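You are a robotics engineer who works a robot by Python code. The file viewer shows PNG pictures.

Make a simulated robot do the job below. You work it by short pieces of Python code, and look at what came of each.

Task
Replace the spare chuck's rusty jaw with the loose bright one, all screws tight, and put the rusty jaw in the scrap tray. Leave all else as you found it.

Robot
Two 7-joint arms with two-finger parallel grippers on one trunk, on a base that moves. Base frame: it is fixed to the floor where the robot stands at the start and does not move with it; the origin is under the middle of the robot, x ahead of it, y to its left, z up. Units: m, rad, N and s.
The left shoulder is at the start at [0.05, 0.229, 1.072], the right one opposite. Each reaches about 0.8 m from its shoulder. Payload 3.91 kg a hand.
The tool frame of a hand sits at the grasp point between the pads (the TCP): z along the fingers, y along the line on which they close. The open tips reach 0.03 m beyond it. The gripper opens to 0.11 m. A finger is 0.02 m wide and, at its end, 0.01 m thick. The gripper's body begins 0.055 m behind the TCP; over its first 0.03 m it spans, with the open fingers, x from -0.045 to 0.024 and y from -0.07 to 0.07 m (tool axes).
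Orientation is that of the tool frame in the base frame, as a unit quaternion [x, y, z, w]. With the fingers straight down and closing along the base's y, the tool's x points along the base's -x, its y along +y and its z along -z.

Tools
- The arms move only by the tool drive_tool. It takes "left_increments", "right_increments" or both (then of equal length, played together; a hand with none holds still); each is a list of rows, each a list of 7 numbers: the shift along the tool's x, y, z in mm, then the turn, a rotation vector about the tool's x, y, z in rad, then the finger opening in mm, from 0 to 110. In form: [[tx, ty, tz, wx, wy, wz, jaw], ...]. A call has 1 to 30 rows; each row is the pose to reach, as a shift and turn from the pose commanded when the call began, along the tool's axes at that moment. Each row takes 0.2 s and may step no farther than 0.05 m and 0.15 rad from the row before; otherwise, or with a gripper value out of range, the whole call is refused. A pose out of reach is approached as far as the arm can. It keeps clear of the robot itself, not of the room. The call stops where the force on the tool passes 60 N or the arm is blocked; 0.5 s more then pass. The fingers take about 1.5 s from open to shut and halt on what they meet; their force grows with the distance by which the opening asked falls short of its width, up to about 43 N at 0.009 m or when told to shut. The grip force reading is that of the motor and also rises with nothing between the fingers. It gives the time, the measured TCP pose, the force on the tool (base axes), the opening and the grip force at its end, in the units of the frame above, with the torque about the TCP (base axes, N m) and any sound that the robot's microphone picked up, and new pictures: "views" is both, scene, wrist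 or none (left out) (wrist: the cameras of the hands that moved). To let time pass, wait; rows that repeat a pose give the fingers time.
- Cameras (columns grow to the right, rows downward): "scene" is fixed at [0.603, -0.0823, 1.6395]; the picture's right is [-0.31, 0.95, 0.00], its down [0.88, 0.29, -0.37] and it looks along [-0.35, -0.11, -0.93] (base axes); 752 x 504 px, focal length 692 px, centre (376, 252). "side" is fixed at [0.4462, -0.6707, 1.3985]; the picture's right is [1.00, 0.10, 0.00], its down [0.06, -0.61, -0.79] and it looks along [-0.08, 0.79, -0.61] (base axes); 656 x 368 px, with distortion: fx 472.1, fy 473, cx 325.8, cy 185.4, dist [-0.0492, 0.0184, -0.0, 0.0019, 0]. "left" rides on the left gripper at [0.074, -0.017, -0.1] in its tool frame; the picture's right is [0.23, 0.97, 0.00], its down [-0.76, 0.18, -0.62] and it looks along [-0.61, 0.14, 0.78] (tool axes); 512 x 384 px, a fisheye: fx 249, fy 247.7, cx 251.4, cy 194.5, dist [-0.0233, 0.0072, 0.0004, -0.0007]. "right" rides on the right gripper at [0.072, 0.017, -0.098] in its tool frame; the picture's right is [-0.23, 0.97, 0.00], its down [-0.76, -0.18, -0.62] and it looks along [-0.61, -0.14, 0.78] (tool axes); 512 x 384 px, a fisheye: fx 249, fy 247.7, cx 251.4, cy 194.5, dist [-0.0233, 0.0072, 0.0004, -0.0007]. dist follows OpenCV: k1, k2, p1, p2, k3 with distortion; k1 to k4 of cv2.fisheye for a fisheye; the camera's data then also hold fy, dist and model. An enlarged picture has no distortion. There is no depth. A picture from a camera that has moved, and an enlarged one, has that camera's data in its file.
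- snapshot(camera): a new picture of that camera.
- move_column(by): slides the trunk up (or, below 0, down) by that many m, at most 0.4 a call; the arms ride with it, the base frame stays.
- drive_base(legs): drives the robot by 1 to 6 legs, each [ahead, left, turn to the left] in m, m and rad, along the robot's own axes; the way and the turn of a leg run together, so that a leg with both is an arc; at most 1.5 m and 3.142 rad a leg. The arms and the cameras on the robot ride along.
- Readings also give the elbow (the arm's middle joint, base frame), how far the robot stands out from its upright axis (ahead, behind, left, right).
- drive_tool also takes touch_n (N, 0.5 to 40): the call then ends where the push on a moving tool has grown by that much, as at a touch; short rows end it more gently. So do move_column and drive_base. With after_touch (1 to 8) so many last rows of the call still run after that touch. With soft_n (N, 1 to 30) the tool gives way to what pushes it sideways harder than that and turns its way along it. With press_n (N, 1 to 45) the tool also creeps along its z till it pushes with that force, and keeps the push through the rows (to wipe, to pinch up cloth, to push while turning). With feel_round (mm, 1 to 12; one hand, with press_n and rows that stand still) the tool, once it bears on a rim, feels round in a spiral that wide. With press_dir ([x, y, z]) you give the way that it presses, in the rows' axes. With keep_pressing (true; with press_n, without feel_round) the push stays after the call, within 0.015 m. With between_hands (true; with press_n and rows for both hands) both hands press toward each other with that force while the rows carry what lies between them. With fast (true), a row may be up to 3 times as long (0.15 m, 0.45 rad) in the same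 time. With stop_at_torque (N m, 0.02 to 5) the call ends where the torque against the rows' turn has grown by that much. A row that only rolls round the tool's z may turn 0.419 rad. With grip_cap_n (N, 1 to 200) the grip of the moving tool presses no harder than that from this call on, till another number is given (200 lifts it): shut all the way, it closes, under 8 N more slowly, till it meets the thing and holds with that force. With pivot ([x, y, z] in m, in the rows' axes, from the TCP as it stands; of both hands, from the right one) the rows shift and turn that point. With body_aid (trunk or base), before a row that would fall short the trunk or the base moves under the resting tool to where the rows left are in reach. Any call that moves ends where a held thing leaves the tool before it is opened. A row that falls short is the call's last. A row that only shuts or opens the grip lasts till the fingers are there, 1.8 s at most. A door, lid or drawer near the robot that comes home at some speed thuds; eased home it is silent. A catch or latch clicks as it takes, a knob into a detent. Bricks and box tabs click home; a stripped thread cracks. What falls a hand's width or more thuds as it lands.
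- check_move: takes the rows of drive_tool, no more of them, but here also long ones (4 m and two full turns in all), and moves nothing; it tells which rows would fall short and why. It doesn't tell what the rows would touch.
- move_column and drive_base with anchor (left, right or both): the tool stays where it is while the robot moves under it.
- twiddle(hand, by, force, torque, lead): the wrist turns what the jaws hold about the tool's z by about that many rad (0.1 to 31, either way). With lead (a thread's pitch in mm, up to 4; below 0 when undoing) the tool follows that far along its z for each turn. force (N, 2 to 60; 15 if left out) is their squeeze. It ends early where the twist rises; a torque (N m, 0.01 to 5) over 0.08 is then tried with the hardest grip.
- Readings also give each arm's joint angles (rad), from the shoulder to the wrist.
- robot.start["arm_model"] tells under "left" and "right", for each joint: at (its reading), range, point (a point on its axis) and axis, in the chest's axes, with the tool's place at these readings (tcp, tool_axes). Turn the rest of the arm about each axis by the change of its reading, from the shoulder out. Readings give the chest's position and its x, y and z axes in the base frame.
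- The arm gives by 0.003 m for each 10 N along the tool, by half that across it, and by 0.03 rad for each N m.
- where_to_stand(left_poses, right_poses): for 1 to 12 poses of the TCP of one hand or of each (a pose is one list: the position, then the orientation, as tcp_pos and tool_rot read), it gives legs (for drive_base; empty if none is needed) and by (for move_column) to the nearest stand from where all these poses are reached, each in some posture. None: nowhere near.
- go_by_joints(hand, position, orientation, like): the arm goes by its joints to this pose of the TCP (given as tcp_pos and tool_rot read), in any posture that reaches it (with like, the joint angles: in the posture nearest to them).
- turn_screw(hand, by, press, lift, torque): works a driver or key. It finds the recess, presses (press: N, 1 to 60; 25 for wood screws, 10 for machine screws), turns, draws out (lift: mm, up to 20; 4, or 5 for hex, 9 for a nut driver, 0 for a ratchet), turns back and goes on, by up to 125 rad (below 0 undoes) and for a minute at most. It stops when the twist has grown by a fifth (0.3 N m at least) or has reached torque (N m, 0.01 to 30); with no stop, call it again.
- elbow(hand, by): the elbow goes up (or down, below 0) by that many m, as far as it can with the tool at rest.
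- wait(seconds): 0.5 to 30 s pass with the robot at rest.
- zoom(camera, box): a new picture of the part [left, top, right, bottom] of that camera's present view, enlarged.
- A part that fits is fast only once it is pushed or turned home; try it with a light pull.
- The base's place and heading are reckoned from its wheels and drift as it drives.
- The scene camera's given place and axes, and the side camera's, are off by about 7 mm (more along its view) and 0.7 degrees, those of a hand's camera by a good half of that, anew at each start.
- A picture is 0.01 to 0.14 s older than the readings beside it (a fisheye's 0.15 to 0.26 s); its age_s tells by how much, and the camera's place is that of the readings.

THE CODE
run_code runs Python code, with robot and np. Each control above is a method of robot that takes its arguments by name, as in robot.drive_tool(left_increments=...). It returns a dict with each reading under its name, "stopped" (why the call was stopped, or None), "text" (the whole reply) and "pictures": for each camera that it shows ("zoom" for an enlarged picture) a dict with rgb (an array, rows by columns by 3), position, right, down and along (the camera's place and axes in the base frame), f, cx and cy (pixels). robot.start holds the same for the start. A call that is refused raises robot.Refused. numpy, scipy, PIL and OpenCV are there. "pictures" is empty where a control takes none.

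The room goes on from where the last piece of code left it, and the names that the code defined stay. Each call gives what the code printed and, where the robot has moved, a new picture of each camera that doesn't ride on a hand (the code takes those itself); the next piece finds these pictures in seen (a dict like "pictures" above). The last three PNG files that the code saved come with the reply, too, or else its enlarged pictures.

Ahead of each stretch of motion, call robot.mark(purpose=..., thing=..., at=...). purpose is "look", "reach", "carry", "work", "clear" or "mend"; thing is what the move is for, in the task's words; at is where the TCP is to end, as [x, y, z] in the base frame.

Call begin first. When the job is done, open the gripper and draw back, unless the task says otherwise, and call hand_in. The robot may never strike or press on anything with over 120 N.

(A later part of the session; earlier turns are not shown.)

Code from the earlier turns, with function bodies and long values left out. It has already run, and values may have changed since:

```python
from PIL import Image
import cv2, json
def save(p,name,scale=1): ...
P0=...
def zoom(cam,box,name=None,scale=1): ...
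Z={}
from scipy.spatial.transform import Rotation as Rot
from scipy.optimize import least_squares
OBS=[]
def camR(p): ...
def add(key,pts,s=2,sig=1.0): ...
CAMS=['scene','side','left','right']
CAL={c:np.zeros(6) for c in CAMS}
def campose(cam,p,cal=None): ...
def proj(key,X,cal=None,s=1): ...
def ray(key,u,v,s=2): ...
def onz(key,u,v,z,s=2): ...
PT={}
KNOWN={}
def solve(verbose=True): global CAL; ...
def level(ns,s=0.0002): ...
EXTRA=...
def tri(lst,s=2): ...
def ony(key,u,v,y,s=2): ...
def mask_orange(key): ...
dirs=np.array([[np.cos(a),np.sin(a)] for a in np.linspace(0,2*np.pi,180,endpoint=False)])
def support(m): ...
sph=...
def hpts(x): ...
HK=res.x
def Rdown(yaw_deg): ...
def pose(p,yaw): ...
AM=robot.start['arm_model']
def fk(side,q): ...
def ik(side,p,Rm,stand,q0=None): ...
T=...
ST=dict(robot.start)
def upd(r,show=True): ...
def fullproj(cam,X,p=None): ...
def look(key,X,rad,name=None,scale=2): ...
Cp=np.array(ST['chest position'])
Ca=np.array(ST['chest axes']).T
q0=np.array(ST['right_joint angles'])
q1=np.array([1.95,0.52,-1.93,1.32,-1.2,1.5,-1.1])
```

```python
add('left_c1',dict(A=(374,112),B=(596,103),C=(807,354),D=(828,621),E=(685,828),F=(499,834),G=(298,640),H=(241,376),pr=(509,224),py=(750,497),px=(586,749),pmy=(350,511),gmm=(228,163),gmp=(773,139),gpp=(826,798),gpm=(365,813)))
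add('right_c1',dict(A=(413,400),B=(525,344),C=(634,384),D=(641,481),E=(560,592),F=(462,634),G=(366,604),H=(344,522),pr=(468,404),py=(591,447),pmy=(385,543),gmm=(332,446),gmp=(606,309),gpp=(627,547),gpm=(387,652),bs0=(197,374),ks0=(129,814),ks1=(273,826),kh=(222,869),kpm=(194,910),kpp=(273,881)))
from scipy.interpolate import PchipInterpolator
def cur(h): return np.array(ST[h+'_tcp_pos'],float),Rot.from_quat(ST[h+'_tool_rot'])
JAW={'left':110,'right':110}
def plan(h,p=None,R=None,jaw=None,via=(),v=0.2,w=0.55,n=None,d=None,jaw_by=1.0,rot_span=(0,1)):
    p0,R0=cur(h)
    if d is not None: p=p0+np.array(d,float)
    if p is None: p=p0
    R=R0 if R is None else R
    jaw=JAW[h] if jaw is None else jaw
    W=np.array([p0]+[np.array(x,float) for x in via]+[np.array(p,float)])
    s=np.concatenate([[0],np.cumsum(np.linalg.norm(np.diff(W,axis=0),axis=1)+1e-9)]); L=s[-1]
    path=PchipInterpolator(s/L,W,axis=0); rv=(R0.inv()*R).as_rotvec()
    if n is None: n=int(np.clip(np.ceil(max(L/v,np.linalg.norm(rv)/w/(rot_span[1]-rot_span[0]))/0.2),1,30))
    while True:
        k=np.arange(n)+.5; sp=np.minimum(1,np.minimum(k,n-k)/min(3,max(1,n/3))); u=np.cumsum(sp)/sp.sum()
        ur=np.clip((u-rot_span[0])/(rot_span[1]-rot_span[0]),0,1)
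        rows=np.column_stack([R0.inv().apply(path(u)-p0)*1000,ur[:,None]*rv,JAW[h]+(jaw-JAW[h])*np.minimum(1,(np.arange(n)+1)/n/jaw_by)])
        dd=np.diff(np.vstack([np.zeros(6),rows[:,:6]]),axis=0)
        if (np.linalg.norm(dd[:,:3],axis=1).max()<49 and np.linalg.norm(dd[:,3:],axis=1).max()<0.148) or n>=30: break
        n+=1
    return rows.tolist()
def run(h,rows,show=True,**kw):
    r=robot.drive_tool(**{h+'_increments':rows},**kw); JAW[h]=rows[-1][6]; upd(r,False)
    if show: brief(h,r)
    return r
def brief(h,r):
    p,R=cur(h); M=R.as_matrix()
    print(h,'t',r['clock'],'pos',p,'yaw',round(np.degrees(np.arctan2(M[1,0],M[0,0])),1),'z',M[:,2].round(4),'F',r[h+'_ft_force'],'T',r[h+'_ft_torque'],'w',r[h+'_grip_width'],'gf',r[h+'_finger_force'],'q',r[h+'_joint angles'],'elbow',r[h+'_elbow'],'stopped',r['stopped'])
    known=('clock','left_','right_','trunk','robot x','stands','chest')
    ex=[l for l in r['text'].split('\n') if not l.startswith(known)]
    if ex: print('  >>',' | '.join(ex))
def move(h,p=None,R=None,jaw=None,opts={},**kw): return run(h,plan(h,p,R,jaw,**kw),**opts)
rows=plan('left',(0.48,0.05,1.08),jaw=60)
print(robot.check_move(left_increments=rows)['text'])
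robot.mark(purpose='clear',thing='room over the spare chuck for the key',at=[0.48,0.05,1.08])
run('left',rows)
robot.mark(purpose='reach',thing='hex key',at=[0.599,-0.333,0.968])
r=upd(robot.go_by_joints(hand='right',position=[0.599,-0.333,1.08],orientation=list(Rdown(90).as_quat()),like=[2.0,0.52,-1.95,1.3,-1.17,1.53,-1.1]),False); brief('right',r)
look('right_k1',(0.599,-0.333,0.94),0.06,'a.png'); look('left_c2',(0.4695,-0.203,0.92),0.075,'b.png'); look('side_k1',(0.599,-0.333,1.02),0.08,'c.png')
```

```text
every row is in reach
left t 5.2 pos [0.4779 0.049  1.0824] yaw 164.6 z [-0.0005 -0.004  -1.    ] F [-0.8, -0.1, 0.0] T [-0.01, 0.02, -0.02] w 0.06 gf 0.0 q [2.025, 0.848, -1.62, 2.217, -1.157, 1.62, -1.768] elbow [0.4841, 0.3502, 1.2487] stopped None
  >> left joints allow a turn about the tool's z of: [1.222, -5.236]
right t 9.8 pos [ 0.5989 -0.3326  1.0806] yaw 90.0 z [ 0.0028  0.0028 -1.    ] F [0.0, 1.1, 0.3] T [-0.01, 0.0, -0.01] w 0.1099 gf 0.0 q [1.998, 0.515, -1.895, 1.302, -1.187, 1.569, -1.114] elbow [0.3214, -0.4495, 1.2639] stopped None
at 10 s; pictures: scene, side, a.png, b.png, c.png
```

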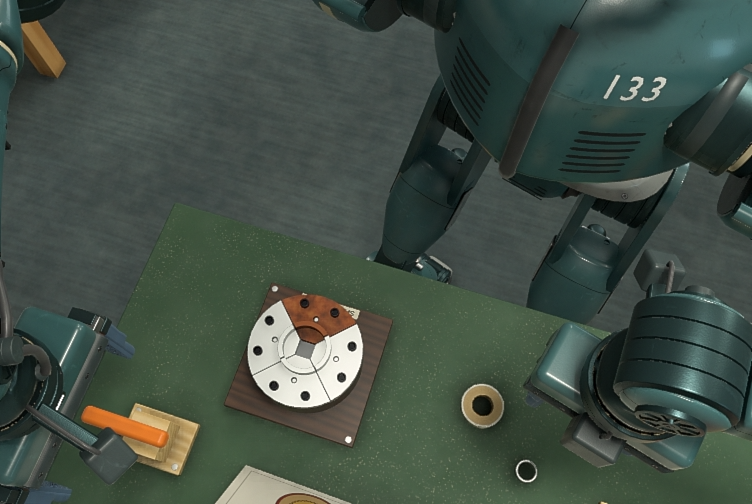

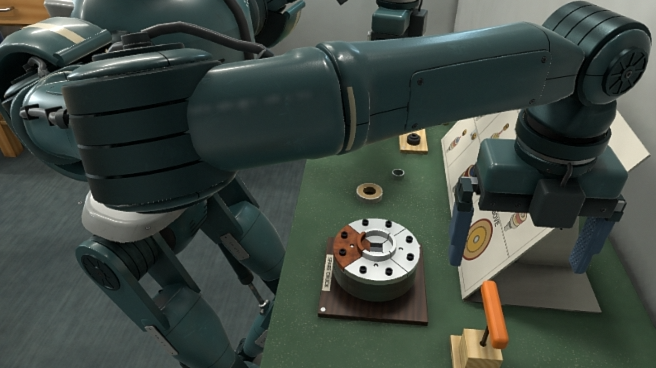

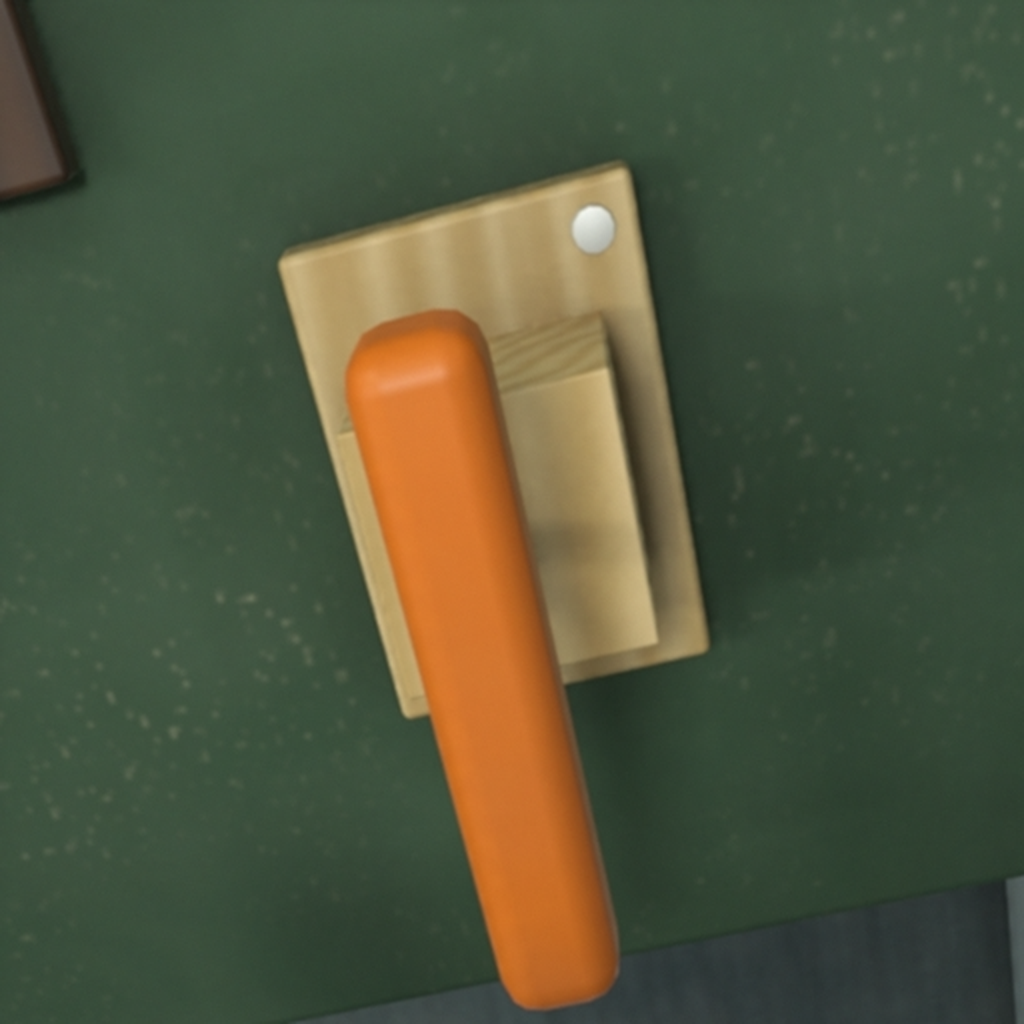

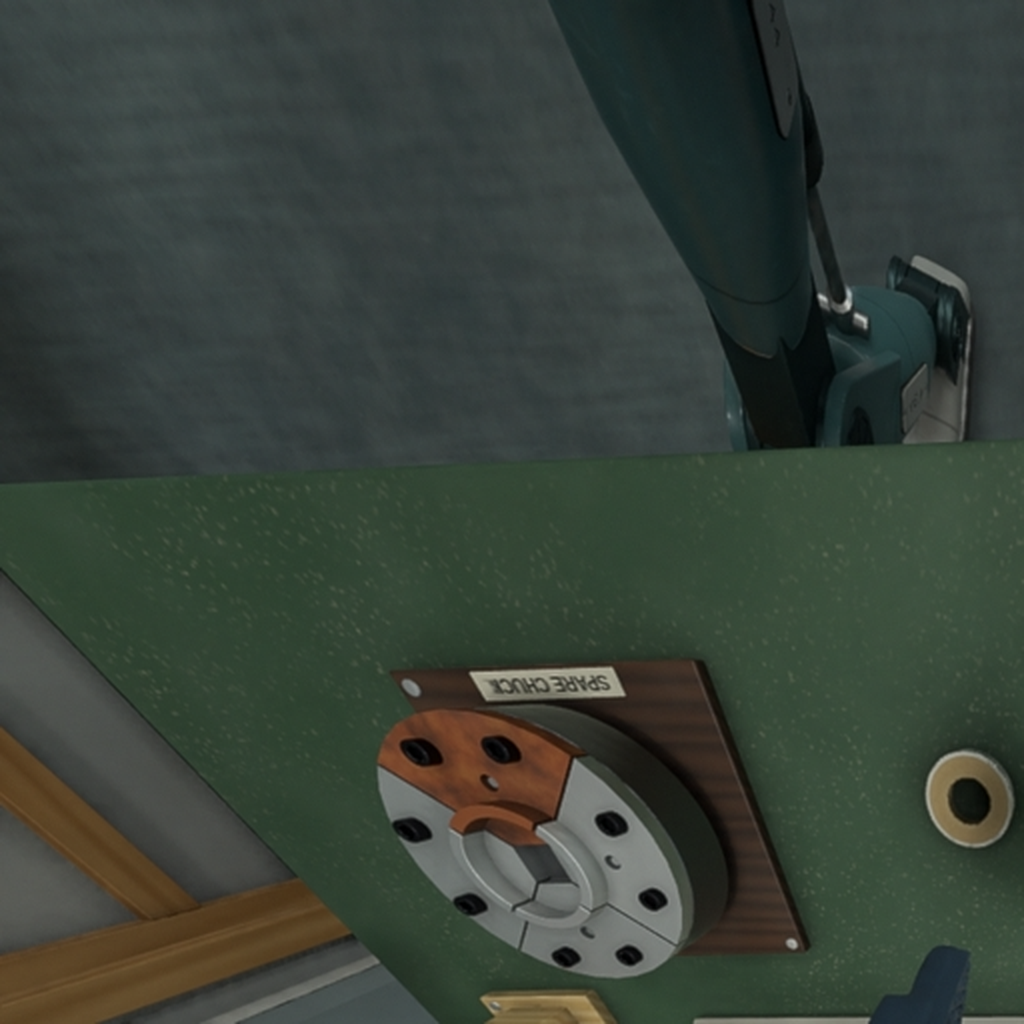

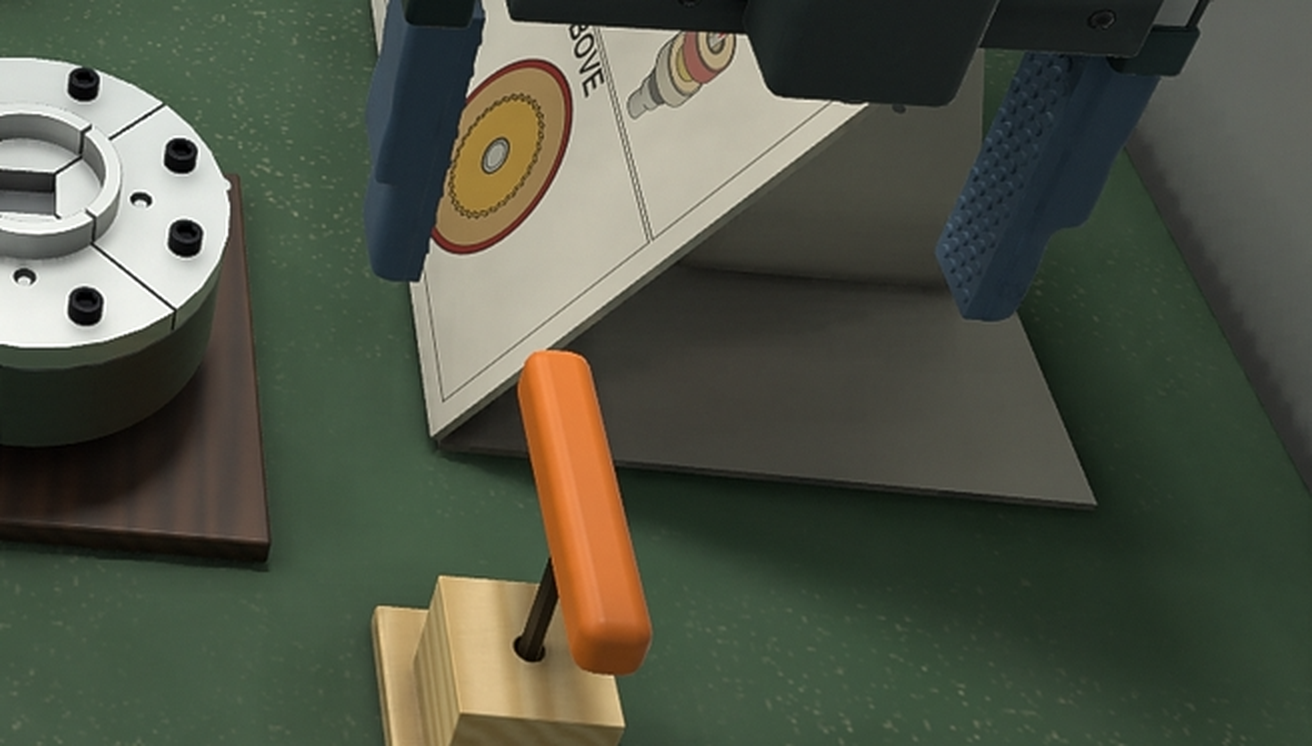

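```python
p,R=cur('right')
look('right_f1',p+R.apply([0,0.055,0.025]),0.022); look('right_f2',p+R.apply([0,-0.055,0.025]),0.022)
Image.fromarray(np.hstack([Z['right_f1']['rgb'],Z['right_f2']['rgb']])).resize((2048,1024),Image.LANCZOS).save('a.png')
Z['scene_f']=zoom('scene',[30,320,200,504],'b.png',2)
Z['right_c2']=zoom('right',[0,0,170,150],'c.png',2)
for sx in(1,-1):
    for sy in (1,-1):
        X=p+R.apply([0.01*sx,0.055*sy,0.03]); print(sx,sy,[ (k,proj(k,X,s=2).round(0)) for k in ['right_f1','right_f2','scene_f','side_k1']])
```

```text
1 1 [('right_f1', array([430., 316.])), ('right_f2', array([2912., -226.])), ('scene_f', array([400., 900.])), ('side_k1', array([917., 245.]))]
1 -1 [('right_f1', array([-1672.,   767.])), ('right_f2', array([486., 294.])), ('scene_f', array([719., 197.])), ('side_k1', array([396., 210.]))]
-1 1 [('right_f1', array([435., 674.])), ('right_f2', array([2917.,  187.])), ('scene_f', array([278., 856.])), ('side_k1', array([946., 316.]))]
-1 -1 [('right_f1', array([-1517.,  1059.])), ('right_f2', array([665., 631.])), ('scene_f', array([603., 159.])), ('side_k1', array([407., 278.]))]
at 10 s; pictures: b.png, c.png
```

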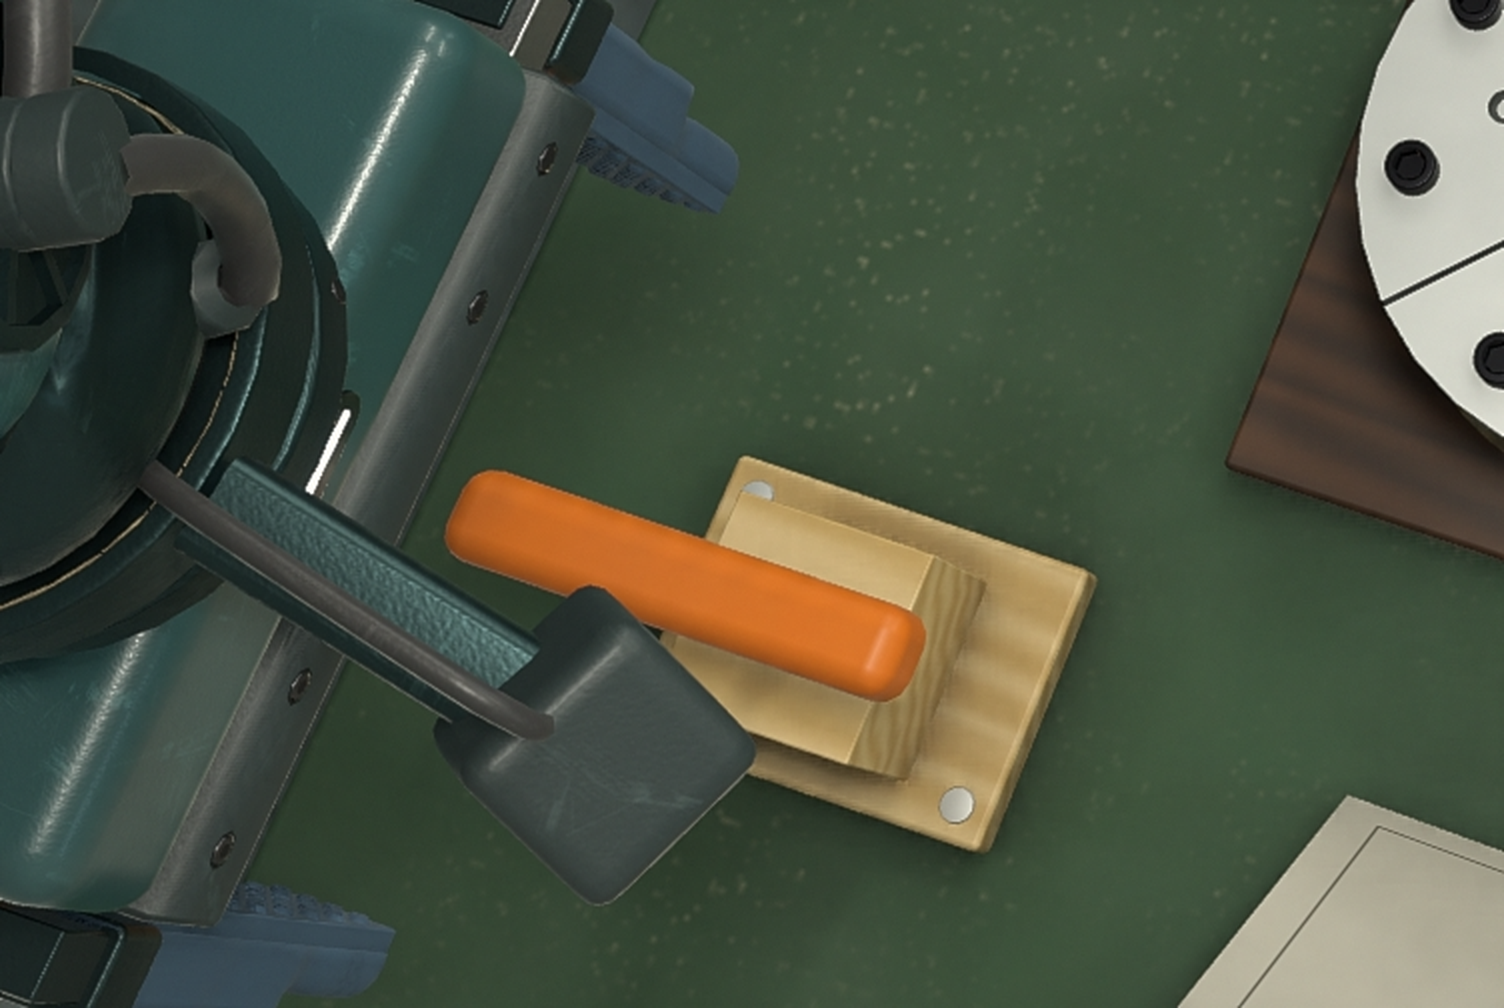

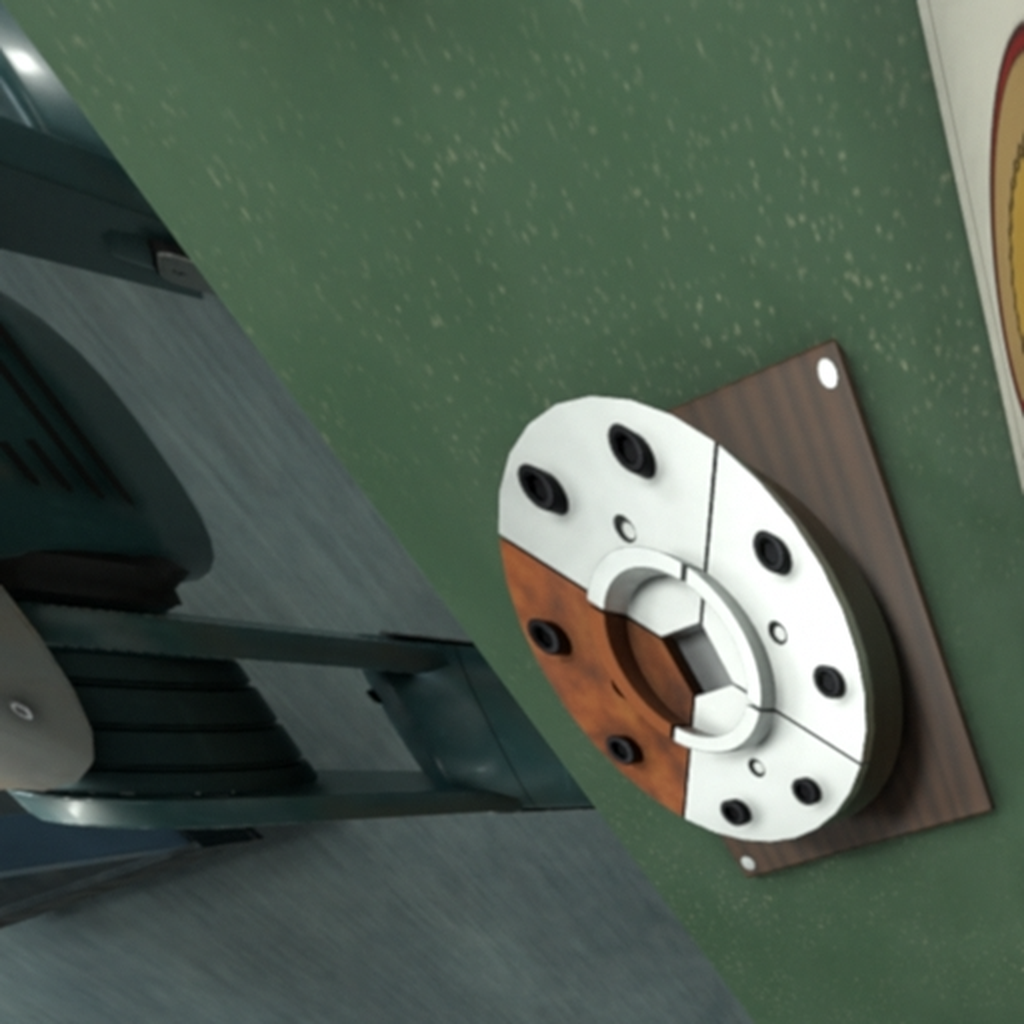

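```python
save(Z['right_f1'],'a.png',2);save(Z['right_f2'],'b.png',2)
```

```text
at 10 s; pictures: a.png, b.png
```

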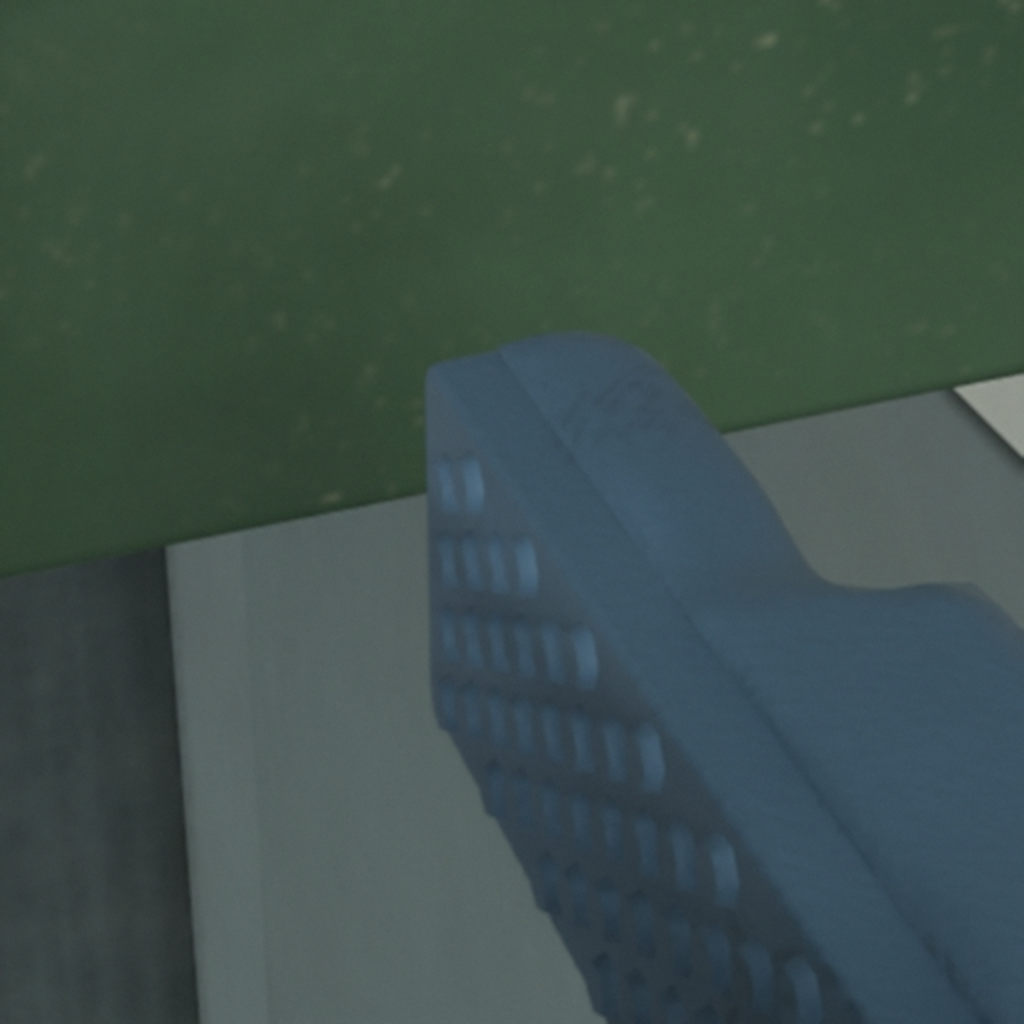

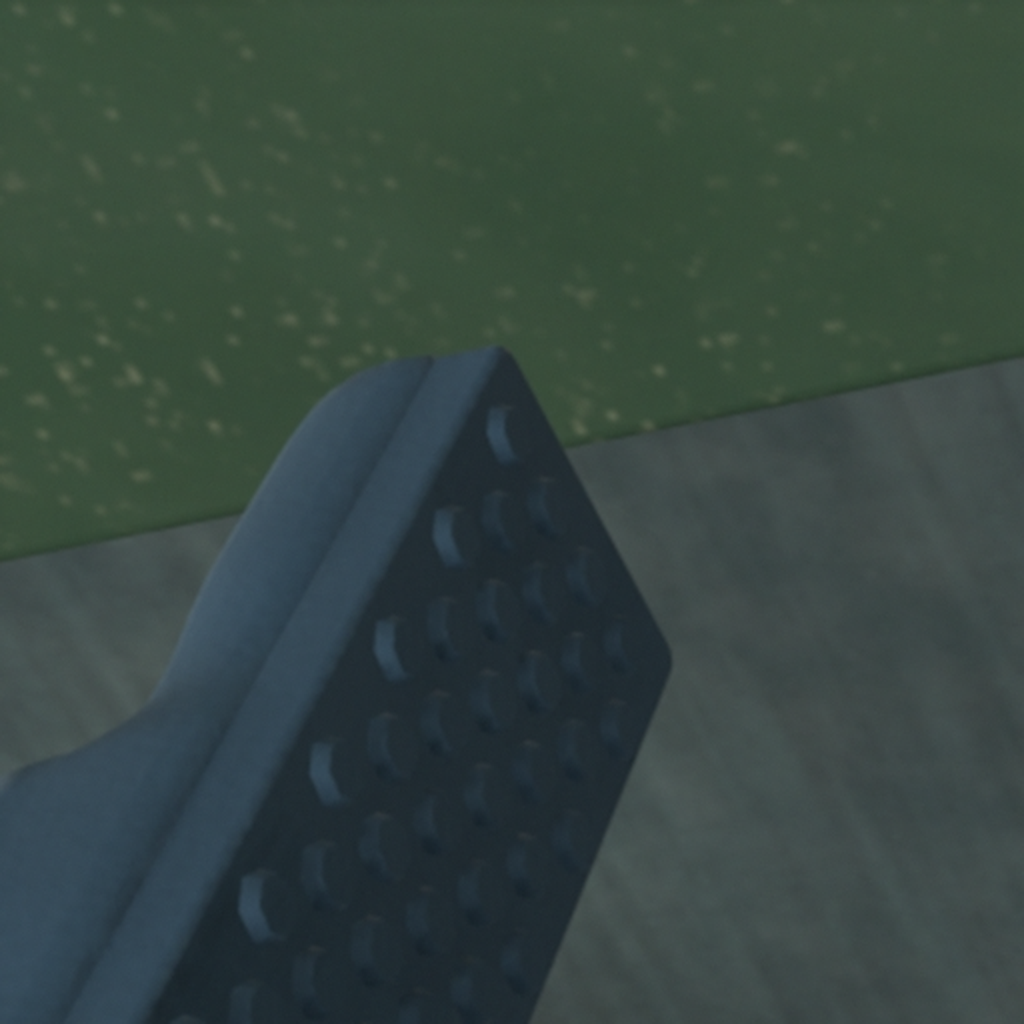

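```python
add('right_f1',dict(fpp=(426,368),fmp=(431,712)),sig=2);add('right_f2',dict(fpm=(505,344),fmm=(674,660)),sig=2)
add('scene_f',dict(fpp=(397,930),fpm=(720,213)));add('side_k1',dict(fpp=(935,251),fmp=(963,319),fmm=(420,281)))
add('right_k1',dict(ks1=(593,229),kpp=(609,367),kpm=(658,642),kmp=(336,434)))
add('right_c2',dict(B=(543,635),A=(620,748),C=(538,487),D=(629,448),E=(769,551),F=(828,681),G=(805,790),H=(733,811),py=(625,528),px=(778,632),pmy=(756,767),gpp=(717,445),gpm=(861,763),gmm=(685,816),gmp=(499,539),bs0=(748,863),bs1=(827,373)))
add('left_c1',dict(bs1=(979,910)));add('left_chuck',dict(bs1=(916,929)))
add('left_c2',dict(bs0=(411,688),bs1=(792,944),pr=(489,782),py=(613,862),px=(587,932),gmp=(574,758),gpp=(676,945),gpm=(519,949),gmm=(378,766)))
for n,(sx,sy) in dict(fpp=(1,1),fmp=(-1,1),fpm=(1,-1),fmm=(-1,-1)).items(): KNOWN[n]=(p+R.apply([0.01*sx,0.0553*sy,0.03]),0.0004)
STA={k:('L0' if k.startswith('left') else 'R0') for k in ['left_jaw','left_key','left_chuck','left_tray','left_mand','right_chuck','right_tray']}
STA.update(left_c1='L1',right_c1='R1',left_c2='L2')
OFF={}
def campose(cam,p,cal=None,off=None):
    c=(cal or CAL)[cam]
    if '_R' not in p: p['_R']=camR(p)
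    R=p['_R']; o=np.array(p['position'])+R@c[:3]; R=R@cv2.Rodrigues(c[3:])[0]
    if off is not None: o=o+off[:3]; R=cv2.Rodrigues(off[3:])[0]@R
    return o,R
def proj(key,X,cal=None,s=1,offs=None):
    p=Z[key]; o,R=campose(key.split('_')[0],p,cal,(offs or OFF).get(STA.get(key)))
    q=(np.asarray(X)-o)@R
    return s*np.stack([p['cx']+p['f']*q[...,0]/q[...,2],p['cy']+p['f']*q[...,1]/q[...,2]],-1)
def ray(key,u,v,s=2):
    p=Z[key]; o,R=campose(key.split('_')[0],p,None,OFF.get(STA.get(key)))
    d=R@np.array([(u/s-p['cx'])/p['f'],(v/s-p['cy'])/p['f'],1]); return o,d/np.linalg.norm(d)
def solve(verbose=True):
    global CAL,OFF
    from collections import Counter
    cnt=Counter(o[2] for o in OBS)
    names=sorted(n for n in cnt if cnt[n]>1 or n in KNOWN)
    for n in names:
        if n not in PT: PT[n]=np.array(KNOWN[n][0]) if n in KNOWN else tri([(o[1],o[3],o[4]) for o in OBS if o[2]==n],1)[0]
    obs=[o for o in OBS if o[2] in names]; keys=sorted({o[1] for o in obs}); sts=sorted({STA[k] for k in keys if k in STA}); N=24+6*len(sts)
    grp={k:([names.index(o[2]) for o in obs if o[1]==k],np.array([[o[3],o[4]] for o in obs if o[1]==k]),np.array([o[5] for o in obs if o[1]==k])) for k in keys}
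    sg={'scene':[.005,.005,.008,.009,.009,.009],'side':[.005,.005,.008,.009,.009,.009],'left':[.003,.003,.006,.005,.005,.005],'right':[.003,.003,.006,.005,.005,.005]}
    def f(x):
        cal={c:x[6*i:6*i+6] for i,c in enumerate(CAMS)}; offs={s:x[24+6*i:30+6*i] for i,s in enumerate(sts)}; X=x[N:].reshape(-1,3); r=[]
        for k,(ix,uv,s) in grp.items(): r.append(((proj(k,X[ix],cal,1,offs)-uv)/(0.6*s[:,None])).ravel())
        for c in CAMS: r.append(cal[c]/sg[c])
        for s in sts: r.append(offs[s]/([.004,.004,.001,.002,.002,.008] if s in('L0','R0') else [.0007]*3+[.002]*3))
        P=dict(zip(names,X))
        for n,(v,s) in KNOWN.items():
            if n in P: r.append((P[n]-v)/s)
        for e in EXTRA: r.append(np.atleast_1d(e(P)))
        return np.concatenate(r)
    x0=np.concatenate([CAL[c] for c in CAMS]+[OFF.get(s,np.zeros(6)) for s in sts]+[PT[n] for n in names])
    res=least_squares(f,x0,x_scale=0.001,loss='soft_l1',f_scale=2,max_nfev=40)
    x=res.x; CAL={c:x[6*i:6*i+6] for i,c in enumerate(CAMS)}; OFF.update({s:x[24+6*i:30+6*i] for i,s in enumerate(sts)})
    sd=np.sqrt(np.diag(np.linalg.inv(res.jac.T@res.jac)))
    for i,n in enumerate(names): PT[n]=x[N+3*i:N+3+3*i]
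    for c in CAMS: print(c,CAL[c])
    for s in sts: print(s,OFF[s])
    for k,(ix,uv,s) in grp.items(): print(k,np.sqrt(np.mean((proj(k,x[N:].reshape(-1,3)[ix])-uv)**2)).round(2),end='; ')
    print()
    for i,n in enumerate(names):
        if verbose is True or n in verbose: print(n,PT[n],(sd[N+3*i:N+3+3*i]*1000).round(1))
solve(['A','B','pr','px','kh','h1','h2','hp','fpp','fmm'])
ks=['scene_key','side_key','left_key','right_k1']; S={k:support(mask_orange(k)) for k in ks}
res=least_squares(lambda x:np.concatenate([(proj(k,hpts(x))@dirs.T).max(0)-S[k] for k in ks]),HK,x_scale=.001)
print(res.x,np.sqrt(np.mean(res.fun**2))); HK=res.x
```

```text
scene [ 0.0005  0.      0.0012 -0.0037  0.001   0.0086]
side [-0.0057 -0.0021 -0.0027 -0.0068  0.0025 -0.0003]
left [-0.0001 -0.0017  0.0037  0.0042  0.0047 -0.0057]
right [ 0.0012 -0.0006 -0.0123 -0.0012 -0.0048 -0.0041]
L0 [-0.0001 -0.0017 -0.0007 -0.0002  0.0001 -0.003 ]
L1 [-0.0004  0.0005  0.0003  0.0005  0.0013  0.0003]
L2 [ 0.0004 -0.0005 -0.0001 -0.0003 -0.0008  0.0009]
R0 [-0.0001 -0.0004  0.0004  0.0001 -0.0019 -0.0052]
R1 [ 0.001   0.0004  0.0006  0.0003 -0.0029 -0.0028]
left_c1 0.23; left_c2 0.33; left_chuck 0.36; left_jaw 0.18; left_key 0.35; left_tray 0.35; right_c1 0.38; right_c2 0.62; right_chuck 0.46; right_f1 0.47; right_f2 0.44; right_k1 0.55; right_tray 0.34; scene_chuck 0.24; scene_f 0.41; scene_key 0.27; side_chuck 0.44; side_jaw 0.2; side_k1 0.17; side_key 0.24; 
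A [ 0.4205 -0.2212  0.9345] [0.6 0.6 0.5]
B [ 0.4207 -0.1872  0.9346] [0.6 0.6 0.5]
fmm [ 0.5433 -0.3424  1.0505] [0.3 0.3 0.3]
fpp [ 0.6547 -0.3228  1.0505] [0.3 0.3 0.3]
h1 [0.5243 0.4091 0.8681] [1.9 3.1 1.9]
h2 [0.5377 0.4403 0.8681] [1.9 3.3 1.9]
hp [0.542  0.42   0.8681] [1.9 3.2 1.9]
kh [ 0.596  -0.334   0.9106] [0.3 0.4 0.5]
pr [ 0.4326 -0.2043  0.9291] [0.6 0.6 0.5]
px [ 0.5005 -0.2044  0.9292] [0.5 0.5 0.5]
[ 0.5959 -0.334   0.9697 -0.0018  0.0018 -0.0019  0.0078  0.0416  0.009   0.0048] 0.8246079239495181
at 10 s; pictures: none, as the robot has not moved
```

```python
robot.mark(purpose='reach',thing='hex key',at=[0.596,-0.334,0.971])
move('right',(0.596,-0.334,0.971),Rdown(90),jaw=34,v=0.09)
look('side_k2',(0.596,-0.334,0.95),0.05,'a.png'); look('right_k2',(0.596,-0.334,0.96),0.05,'b.png'); look('left_k2',(0.596,-0.334,0.95),0.06,'c.png')
```

```text
right t 11.6 pos [ 0.5953 -0.3337  0.9693] yaw 90.0 z [-0.0071 -0.0014 -1.    ] F [-0.7, -0.5, -0.5] T [-0.01, -0.05, 0.0] w 0.0337 gf 0.2 q [1.822, 0.541, -1.948, 1.384, -1.307, 1.382, -1.063] elbow [0.3309, -0.4593, 1.2145] stopped None
  >> right joints allow a turn about the tool's z of: [4.189, -1.92]
at 12 s; pictures: scene, side, a.png, b.png, c.png
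```

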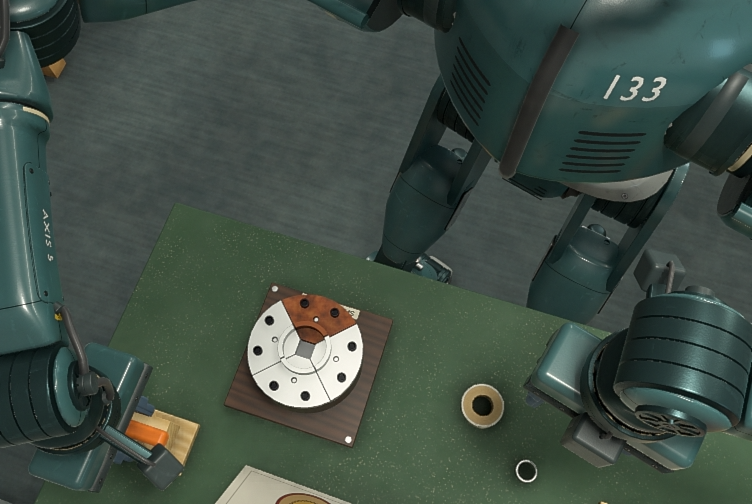

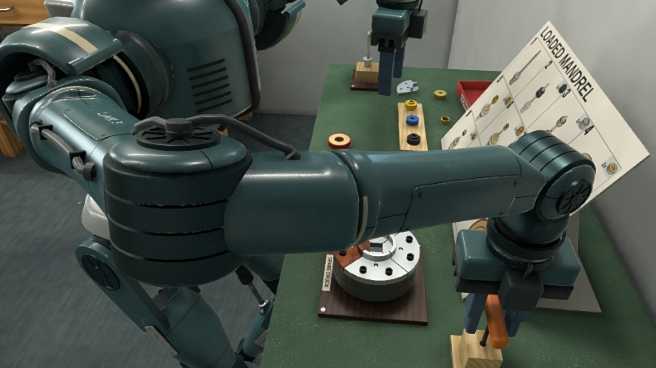

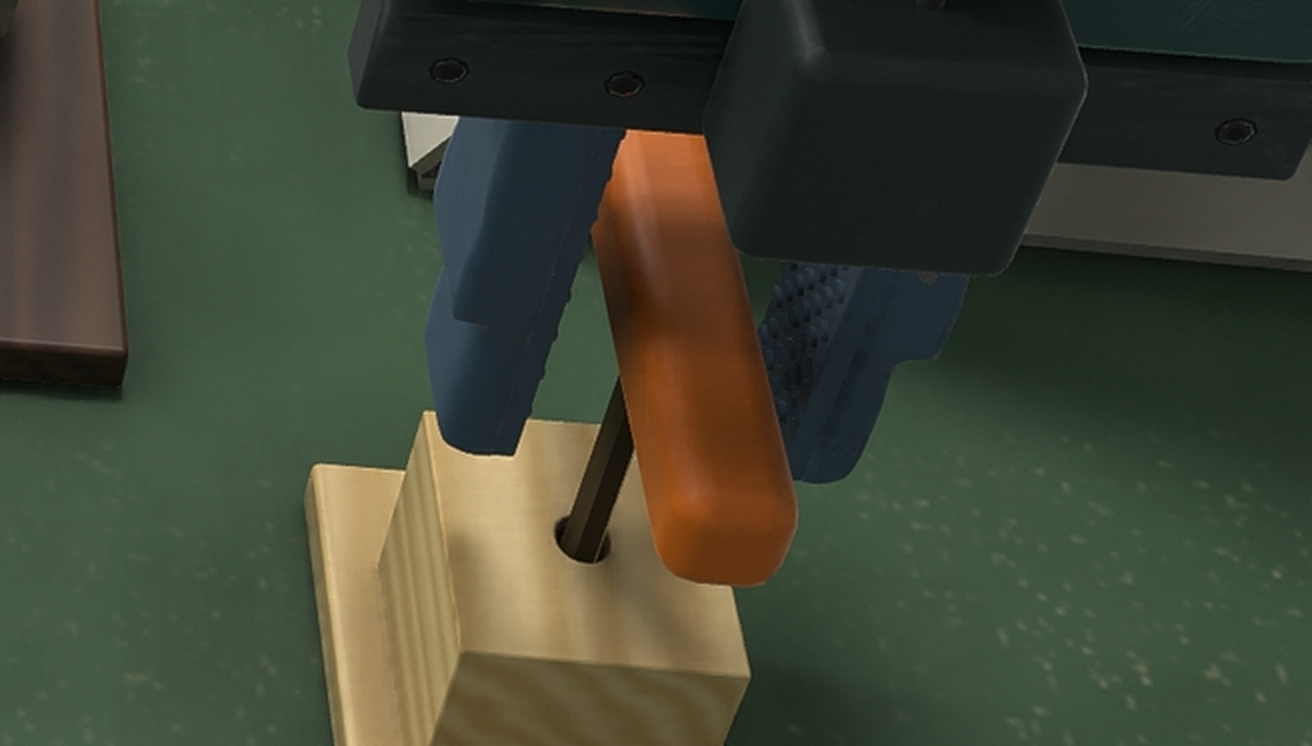

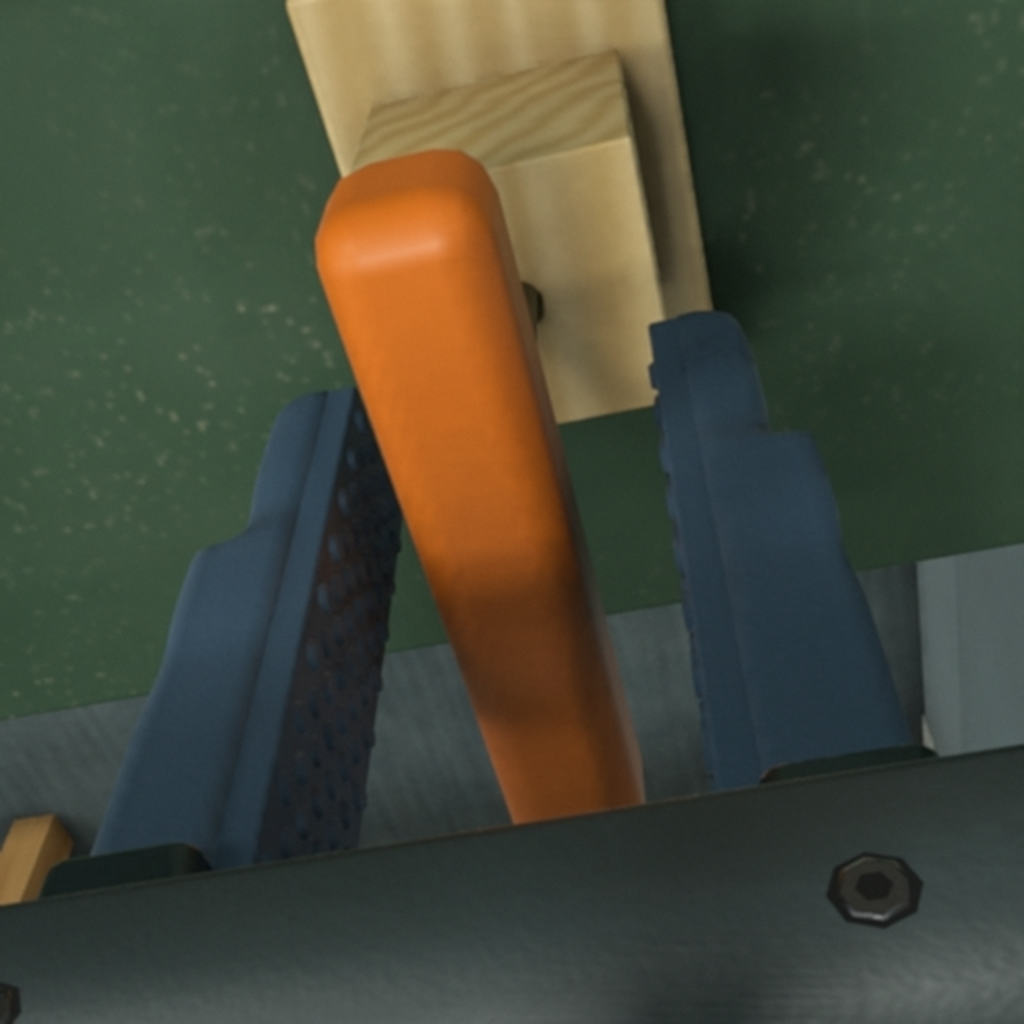

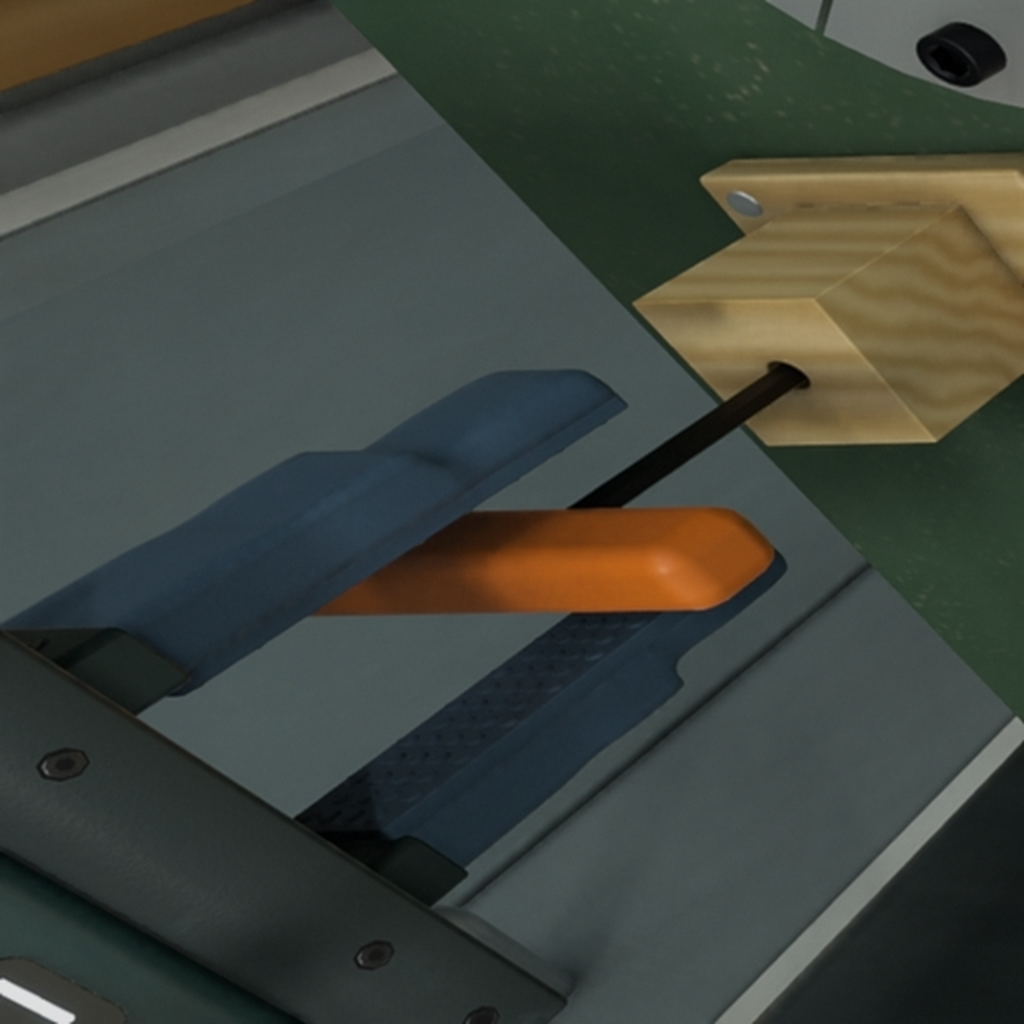

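```python
STA['left_k2']='L2'
p,R=cur('right')
for k,uv,c in [('side_k2',(514,455),(-1,-1)),('left_k2',(629,404),(1,-1)),('right_k2',(648,325),(1,1))]:
    X=p+R.apply([0.01*c[0],0.0172*c[1],0.03]); print(k,(onz(k,*uv,X[2])-X)*1000)
print((onz('right_k2',633,137,PT['kpp'][2])-PT['kpp'])*1000,(onz('left_k2',816,298,PT['kmp'][2])-PT['kmp'])*1000)
```

```text
side_k2 [1.7966 2.3183 0.    ]
left_k2 [ 3.6891 -5.1476  0.    ]
right_k2 [1.625  0.0161 0.    ]
[-0.0824  2.2955  0.    ] [-0.3218  2.0564  0.    ]
at 12 s; pictures: none, as the robot has not moved
```

```python
s_=robot.snapshot(camera='right'); print(s_['text'], s_.keys())
TC={}
for h in('left','right'):
    R0=Rot.from_quat(robot.start[h+'_tool_rot']); p0=np.array(robot.start[h+'_tcp_pos'])
    TC[h]=(R0.inv().apply(np.array(P0[h]['position'])-p0),R0.inv()*Rot.from_matrix(camR(P0[h]))); print(TC[h][0],TC[h][1].as_matrix().T)
def toolfrom(h,pic):
    R=Rot.from_matrix(camR(pic))*TC[h][1].inv(); return np.array(pic['position'])-R.apply(TC[h][0]),R
for k in['right_c1','right_k1','right_f1','right_k2','left_c1','left_c2','left_k2']:
    a,b=toolfrom(k.split('_')[0],Z[k]); print(k,a,b.as_matrix()[:,2])
a,b=toolfrom('right',s_['pictures']['right']);print(a,b.as_matrix()[:,2])
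```

```text
taken dict_keys(['stopped', 'text', 'taken', 'pictures'])
[ 0.0728 -0.0182 -0.1006] [[ 0.2271  0.9739 -0.0013]
 [-0.7613  0.1767 -0.6239]
 [-0.6073  0.1427  0.7815]]
[ 0.0704  0.0165 -0.0981] [[-0.2274  0.9738 -0.0003]
 [-0.7606 -0.1778 -0.6244]
 [-0.6081 -0.1418  0.7811]]
right_c1 [ 0.3377 -0.3708  1.1878] [-0.0009  0.0016 -1.    ]
right_k1 [ 0.5993 -0.3316  1.0804] [ 0.0037  0.0063 -1.    ]
right_f1 [ 0.5993 -0.3316  1.0804] [ 0.0037  0.0063 -1.    ]
right_k2 [ 0.5971 -0.3314  0.9709] [-0.0073 -0.0002 -1.    ]
left_c1 [ 0.5542 -0.1258  1.2407] [ 0.0005 -0.0006 -1.    ]
left_c2 [0.4773 0.0505 1.0815] [-0.0009 -0.0039 -1.    ]
left_k2 [0.4774 0.0507 1.0814] [-0.0007 -0.0043 -1.    ]
[ 0.5971 -0.3314  0.9709] [-0.0073 -0.0002 -1.    ]
at 12 s; pictures: none, as the robot has not moved
```

```python
# tool frame <-> calibrated hand camera, from the station where the finger tips were fitted
p1=np.mean([PT[n] for n in('fpp','fmp','fpm','fmm')],0); R1=Rot.from_matrix(camR(Z['right_f1']))*TC['right'][1].inv()
o,Rc=campose('right',Z['right_f1']); HE={'right':(Rc.T@(p1-R1.apply([0,0,0.03])-o),Rc.T@R1.as_matrix())}
def toolc(key):
    h=key.split('_')[0]; o,Rc=campose(h,Z[key],None,OFF.get(STA.get(key))); return o+Rc@HE[h][0],Rot.from_matrix(Rc@HE[h][1])
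pt_,Rt=toolc('right_k2'); print(pt_, proj('right_k2',pt_+Rt.apply([0.01,0.0172,0.03]),s=2))
m=mask_orange('right_k2'); Sk=support(m); sel=dirs[:,1]<-0.02
sel=(dirs[:,1]<0.25)&(dirs[:,0]<0)|(dirs[:,1]<-0.3)
res=least_squares(lambda x:np.concatenate([((proj('right_k2',hpts(np.r_[x,HK[3:]]))@dirs.T).max(0)-Sk)[sel]]),HK[:3],x_scale=.001)
print(res.x,np.sqrt(np.mean(res.fun**2)),'in tool',Rt.inv().apply(res.x-pt_)*1000)
look('left_c2b',(0.4695,-0.203,0.92),0.075)
g=lambda k:cv2.cvtColor(Z[k]['rgb'],cv2.COLOR_RGB2GRAY).astype(np.float32)[320:500,180:420]
print(cv2.phaseCorrelate(g('left_c2'),g('left_c2b')),[ (Z[k]['f'],Z[k]['cx'],Z[k]['cy']) for k in('left_c2','left_c2b')])
look('scene_k2',(0.596,-0.334,0.95),0.05,'a.png')
```

```text
[ 0.5966 -0.3325  0.9711] [644.8108 323.7226]
[ 0.5954 -0.3325  0.9673] 0.43139239256008494 in tool [ 0.0253 -1.2387  3.8646]
((80.231436033954, 75.27656521879794), 0.017921270617732295) [(250.2, 536.4, 536.4), (434.9, 785.1, 493.9)]
at 12 s; pictures: a.png
```

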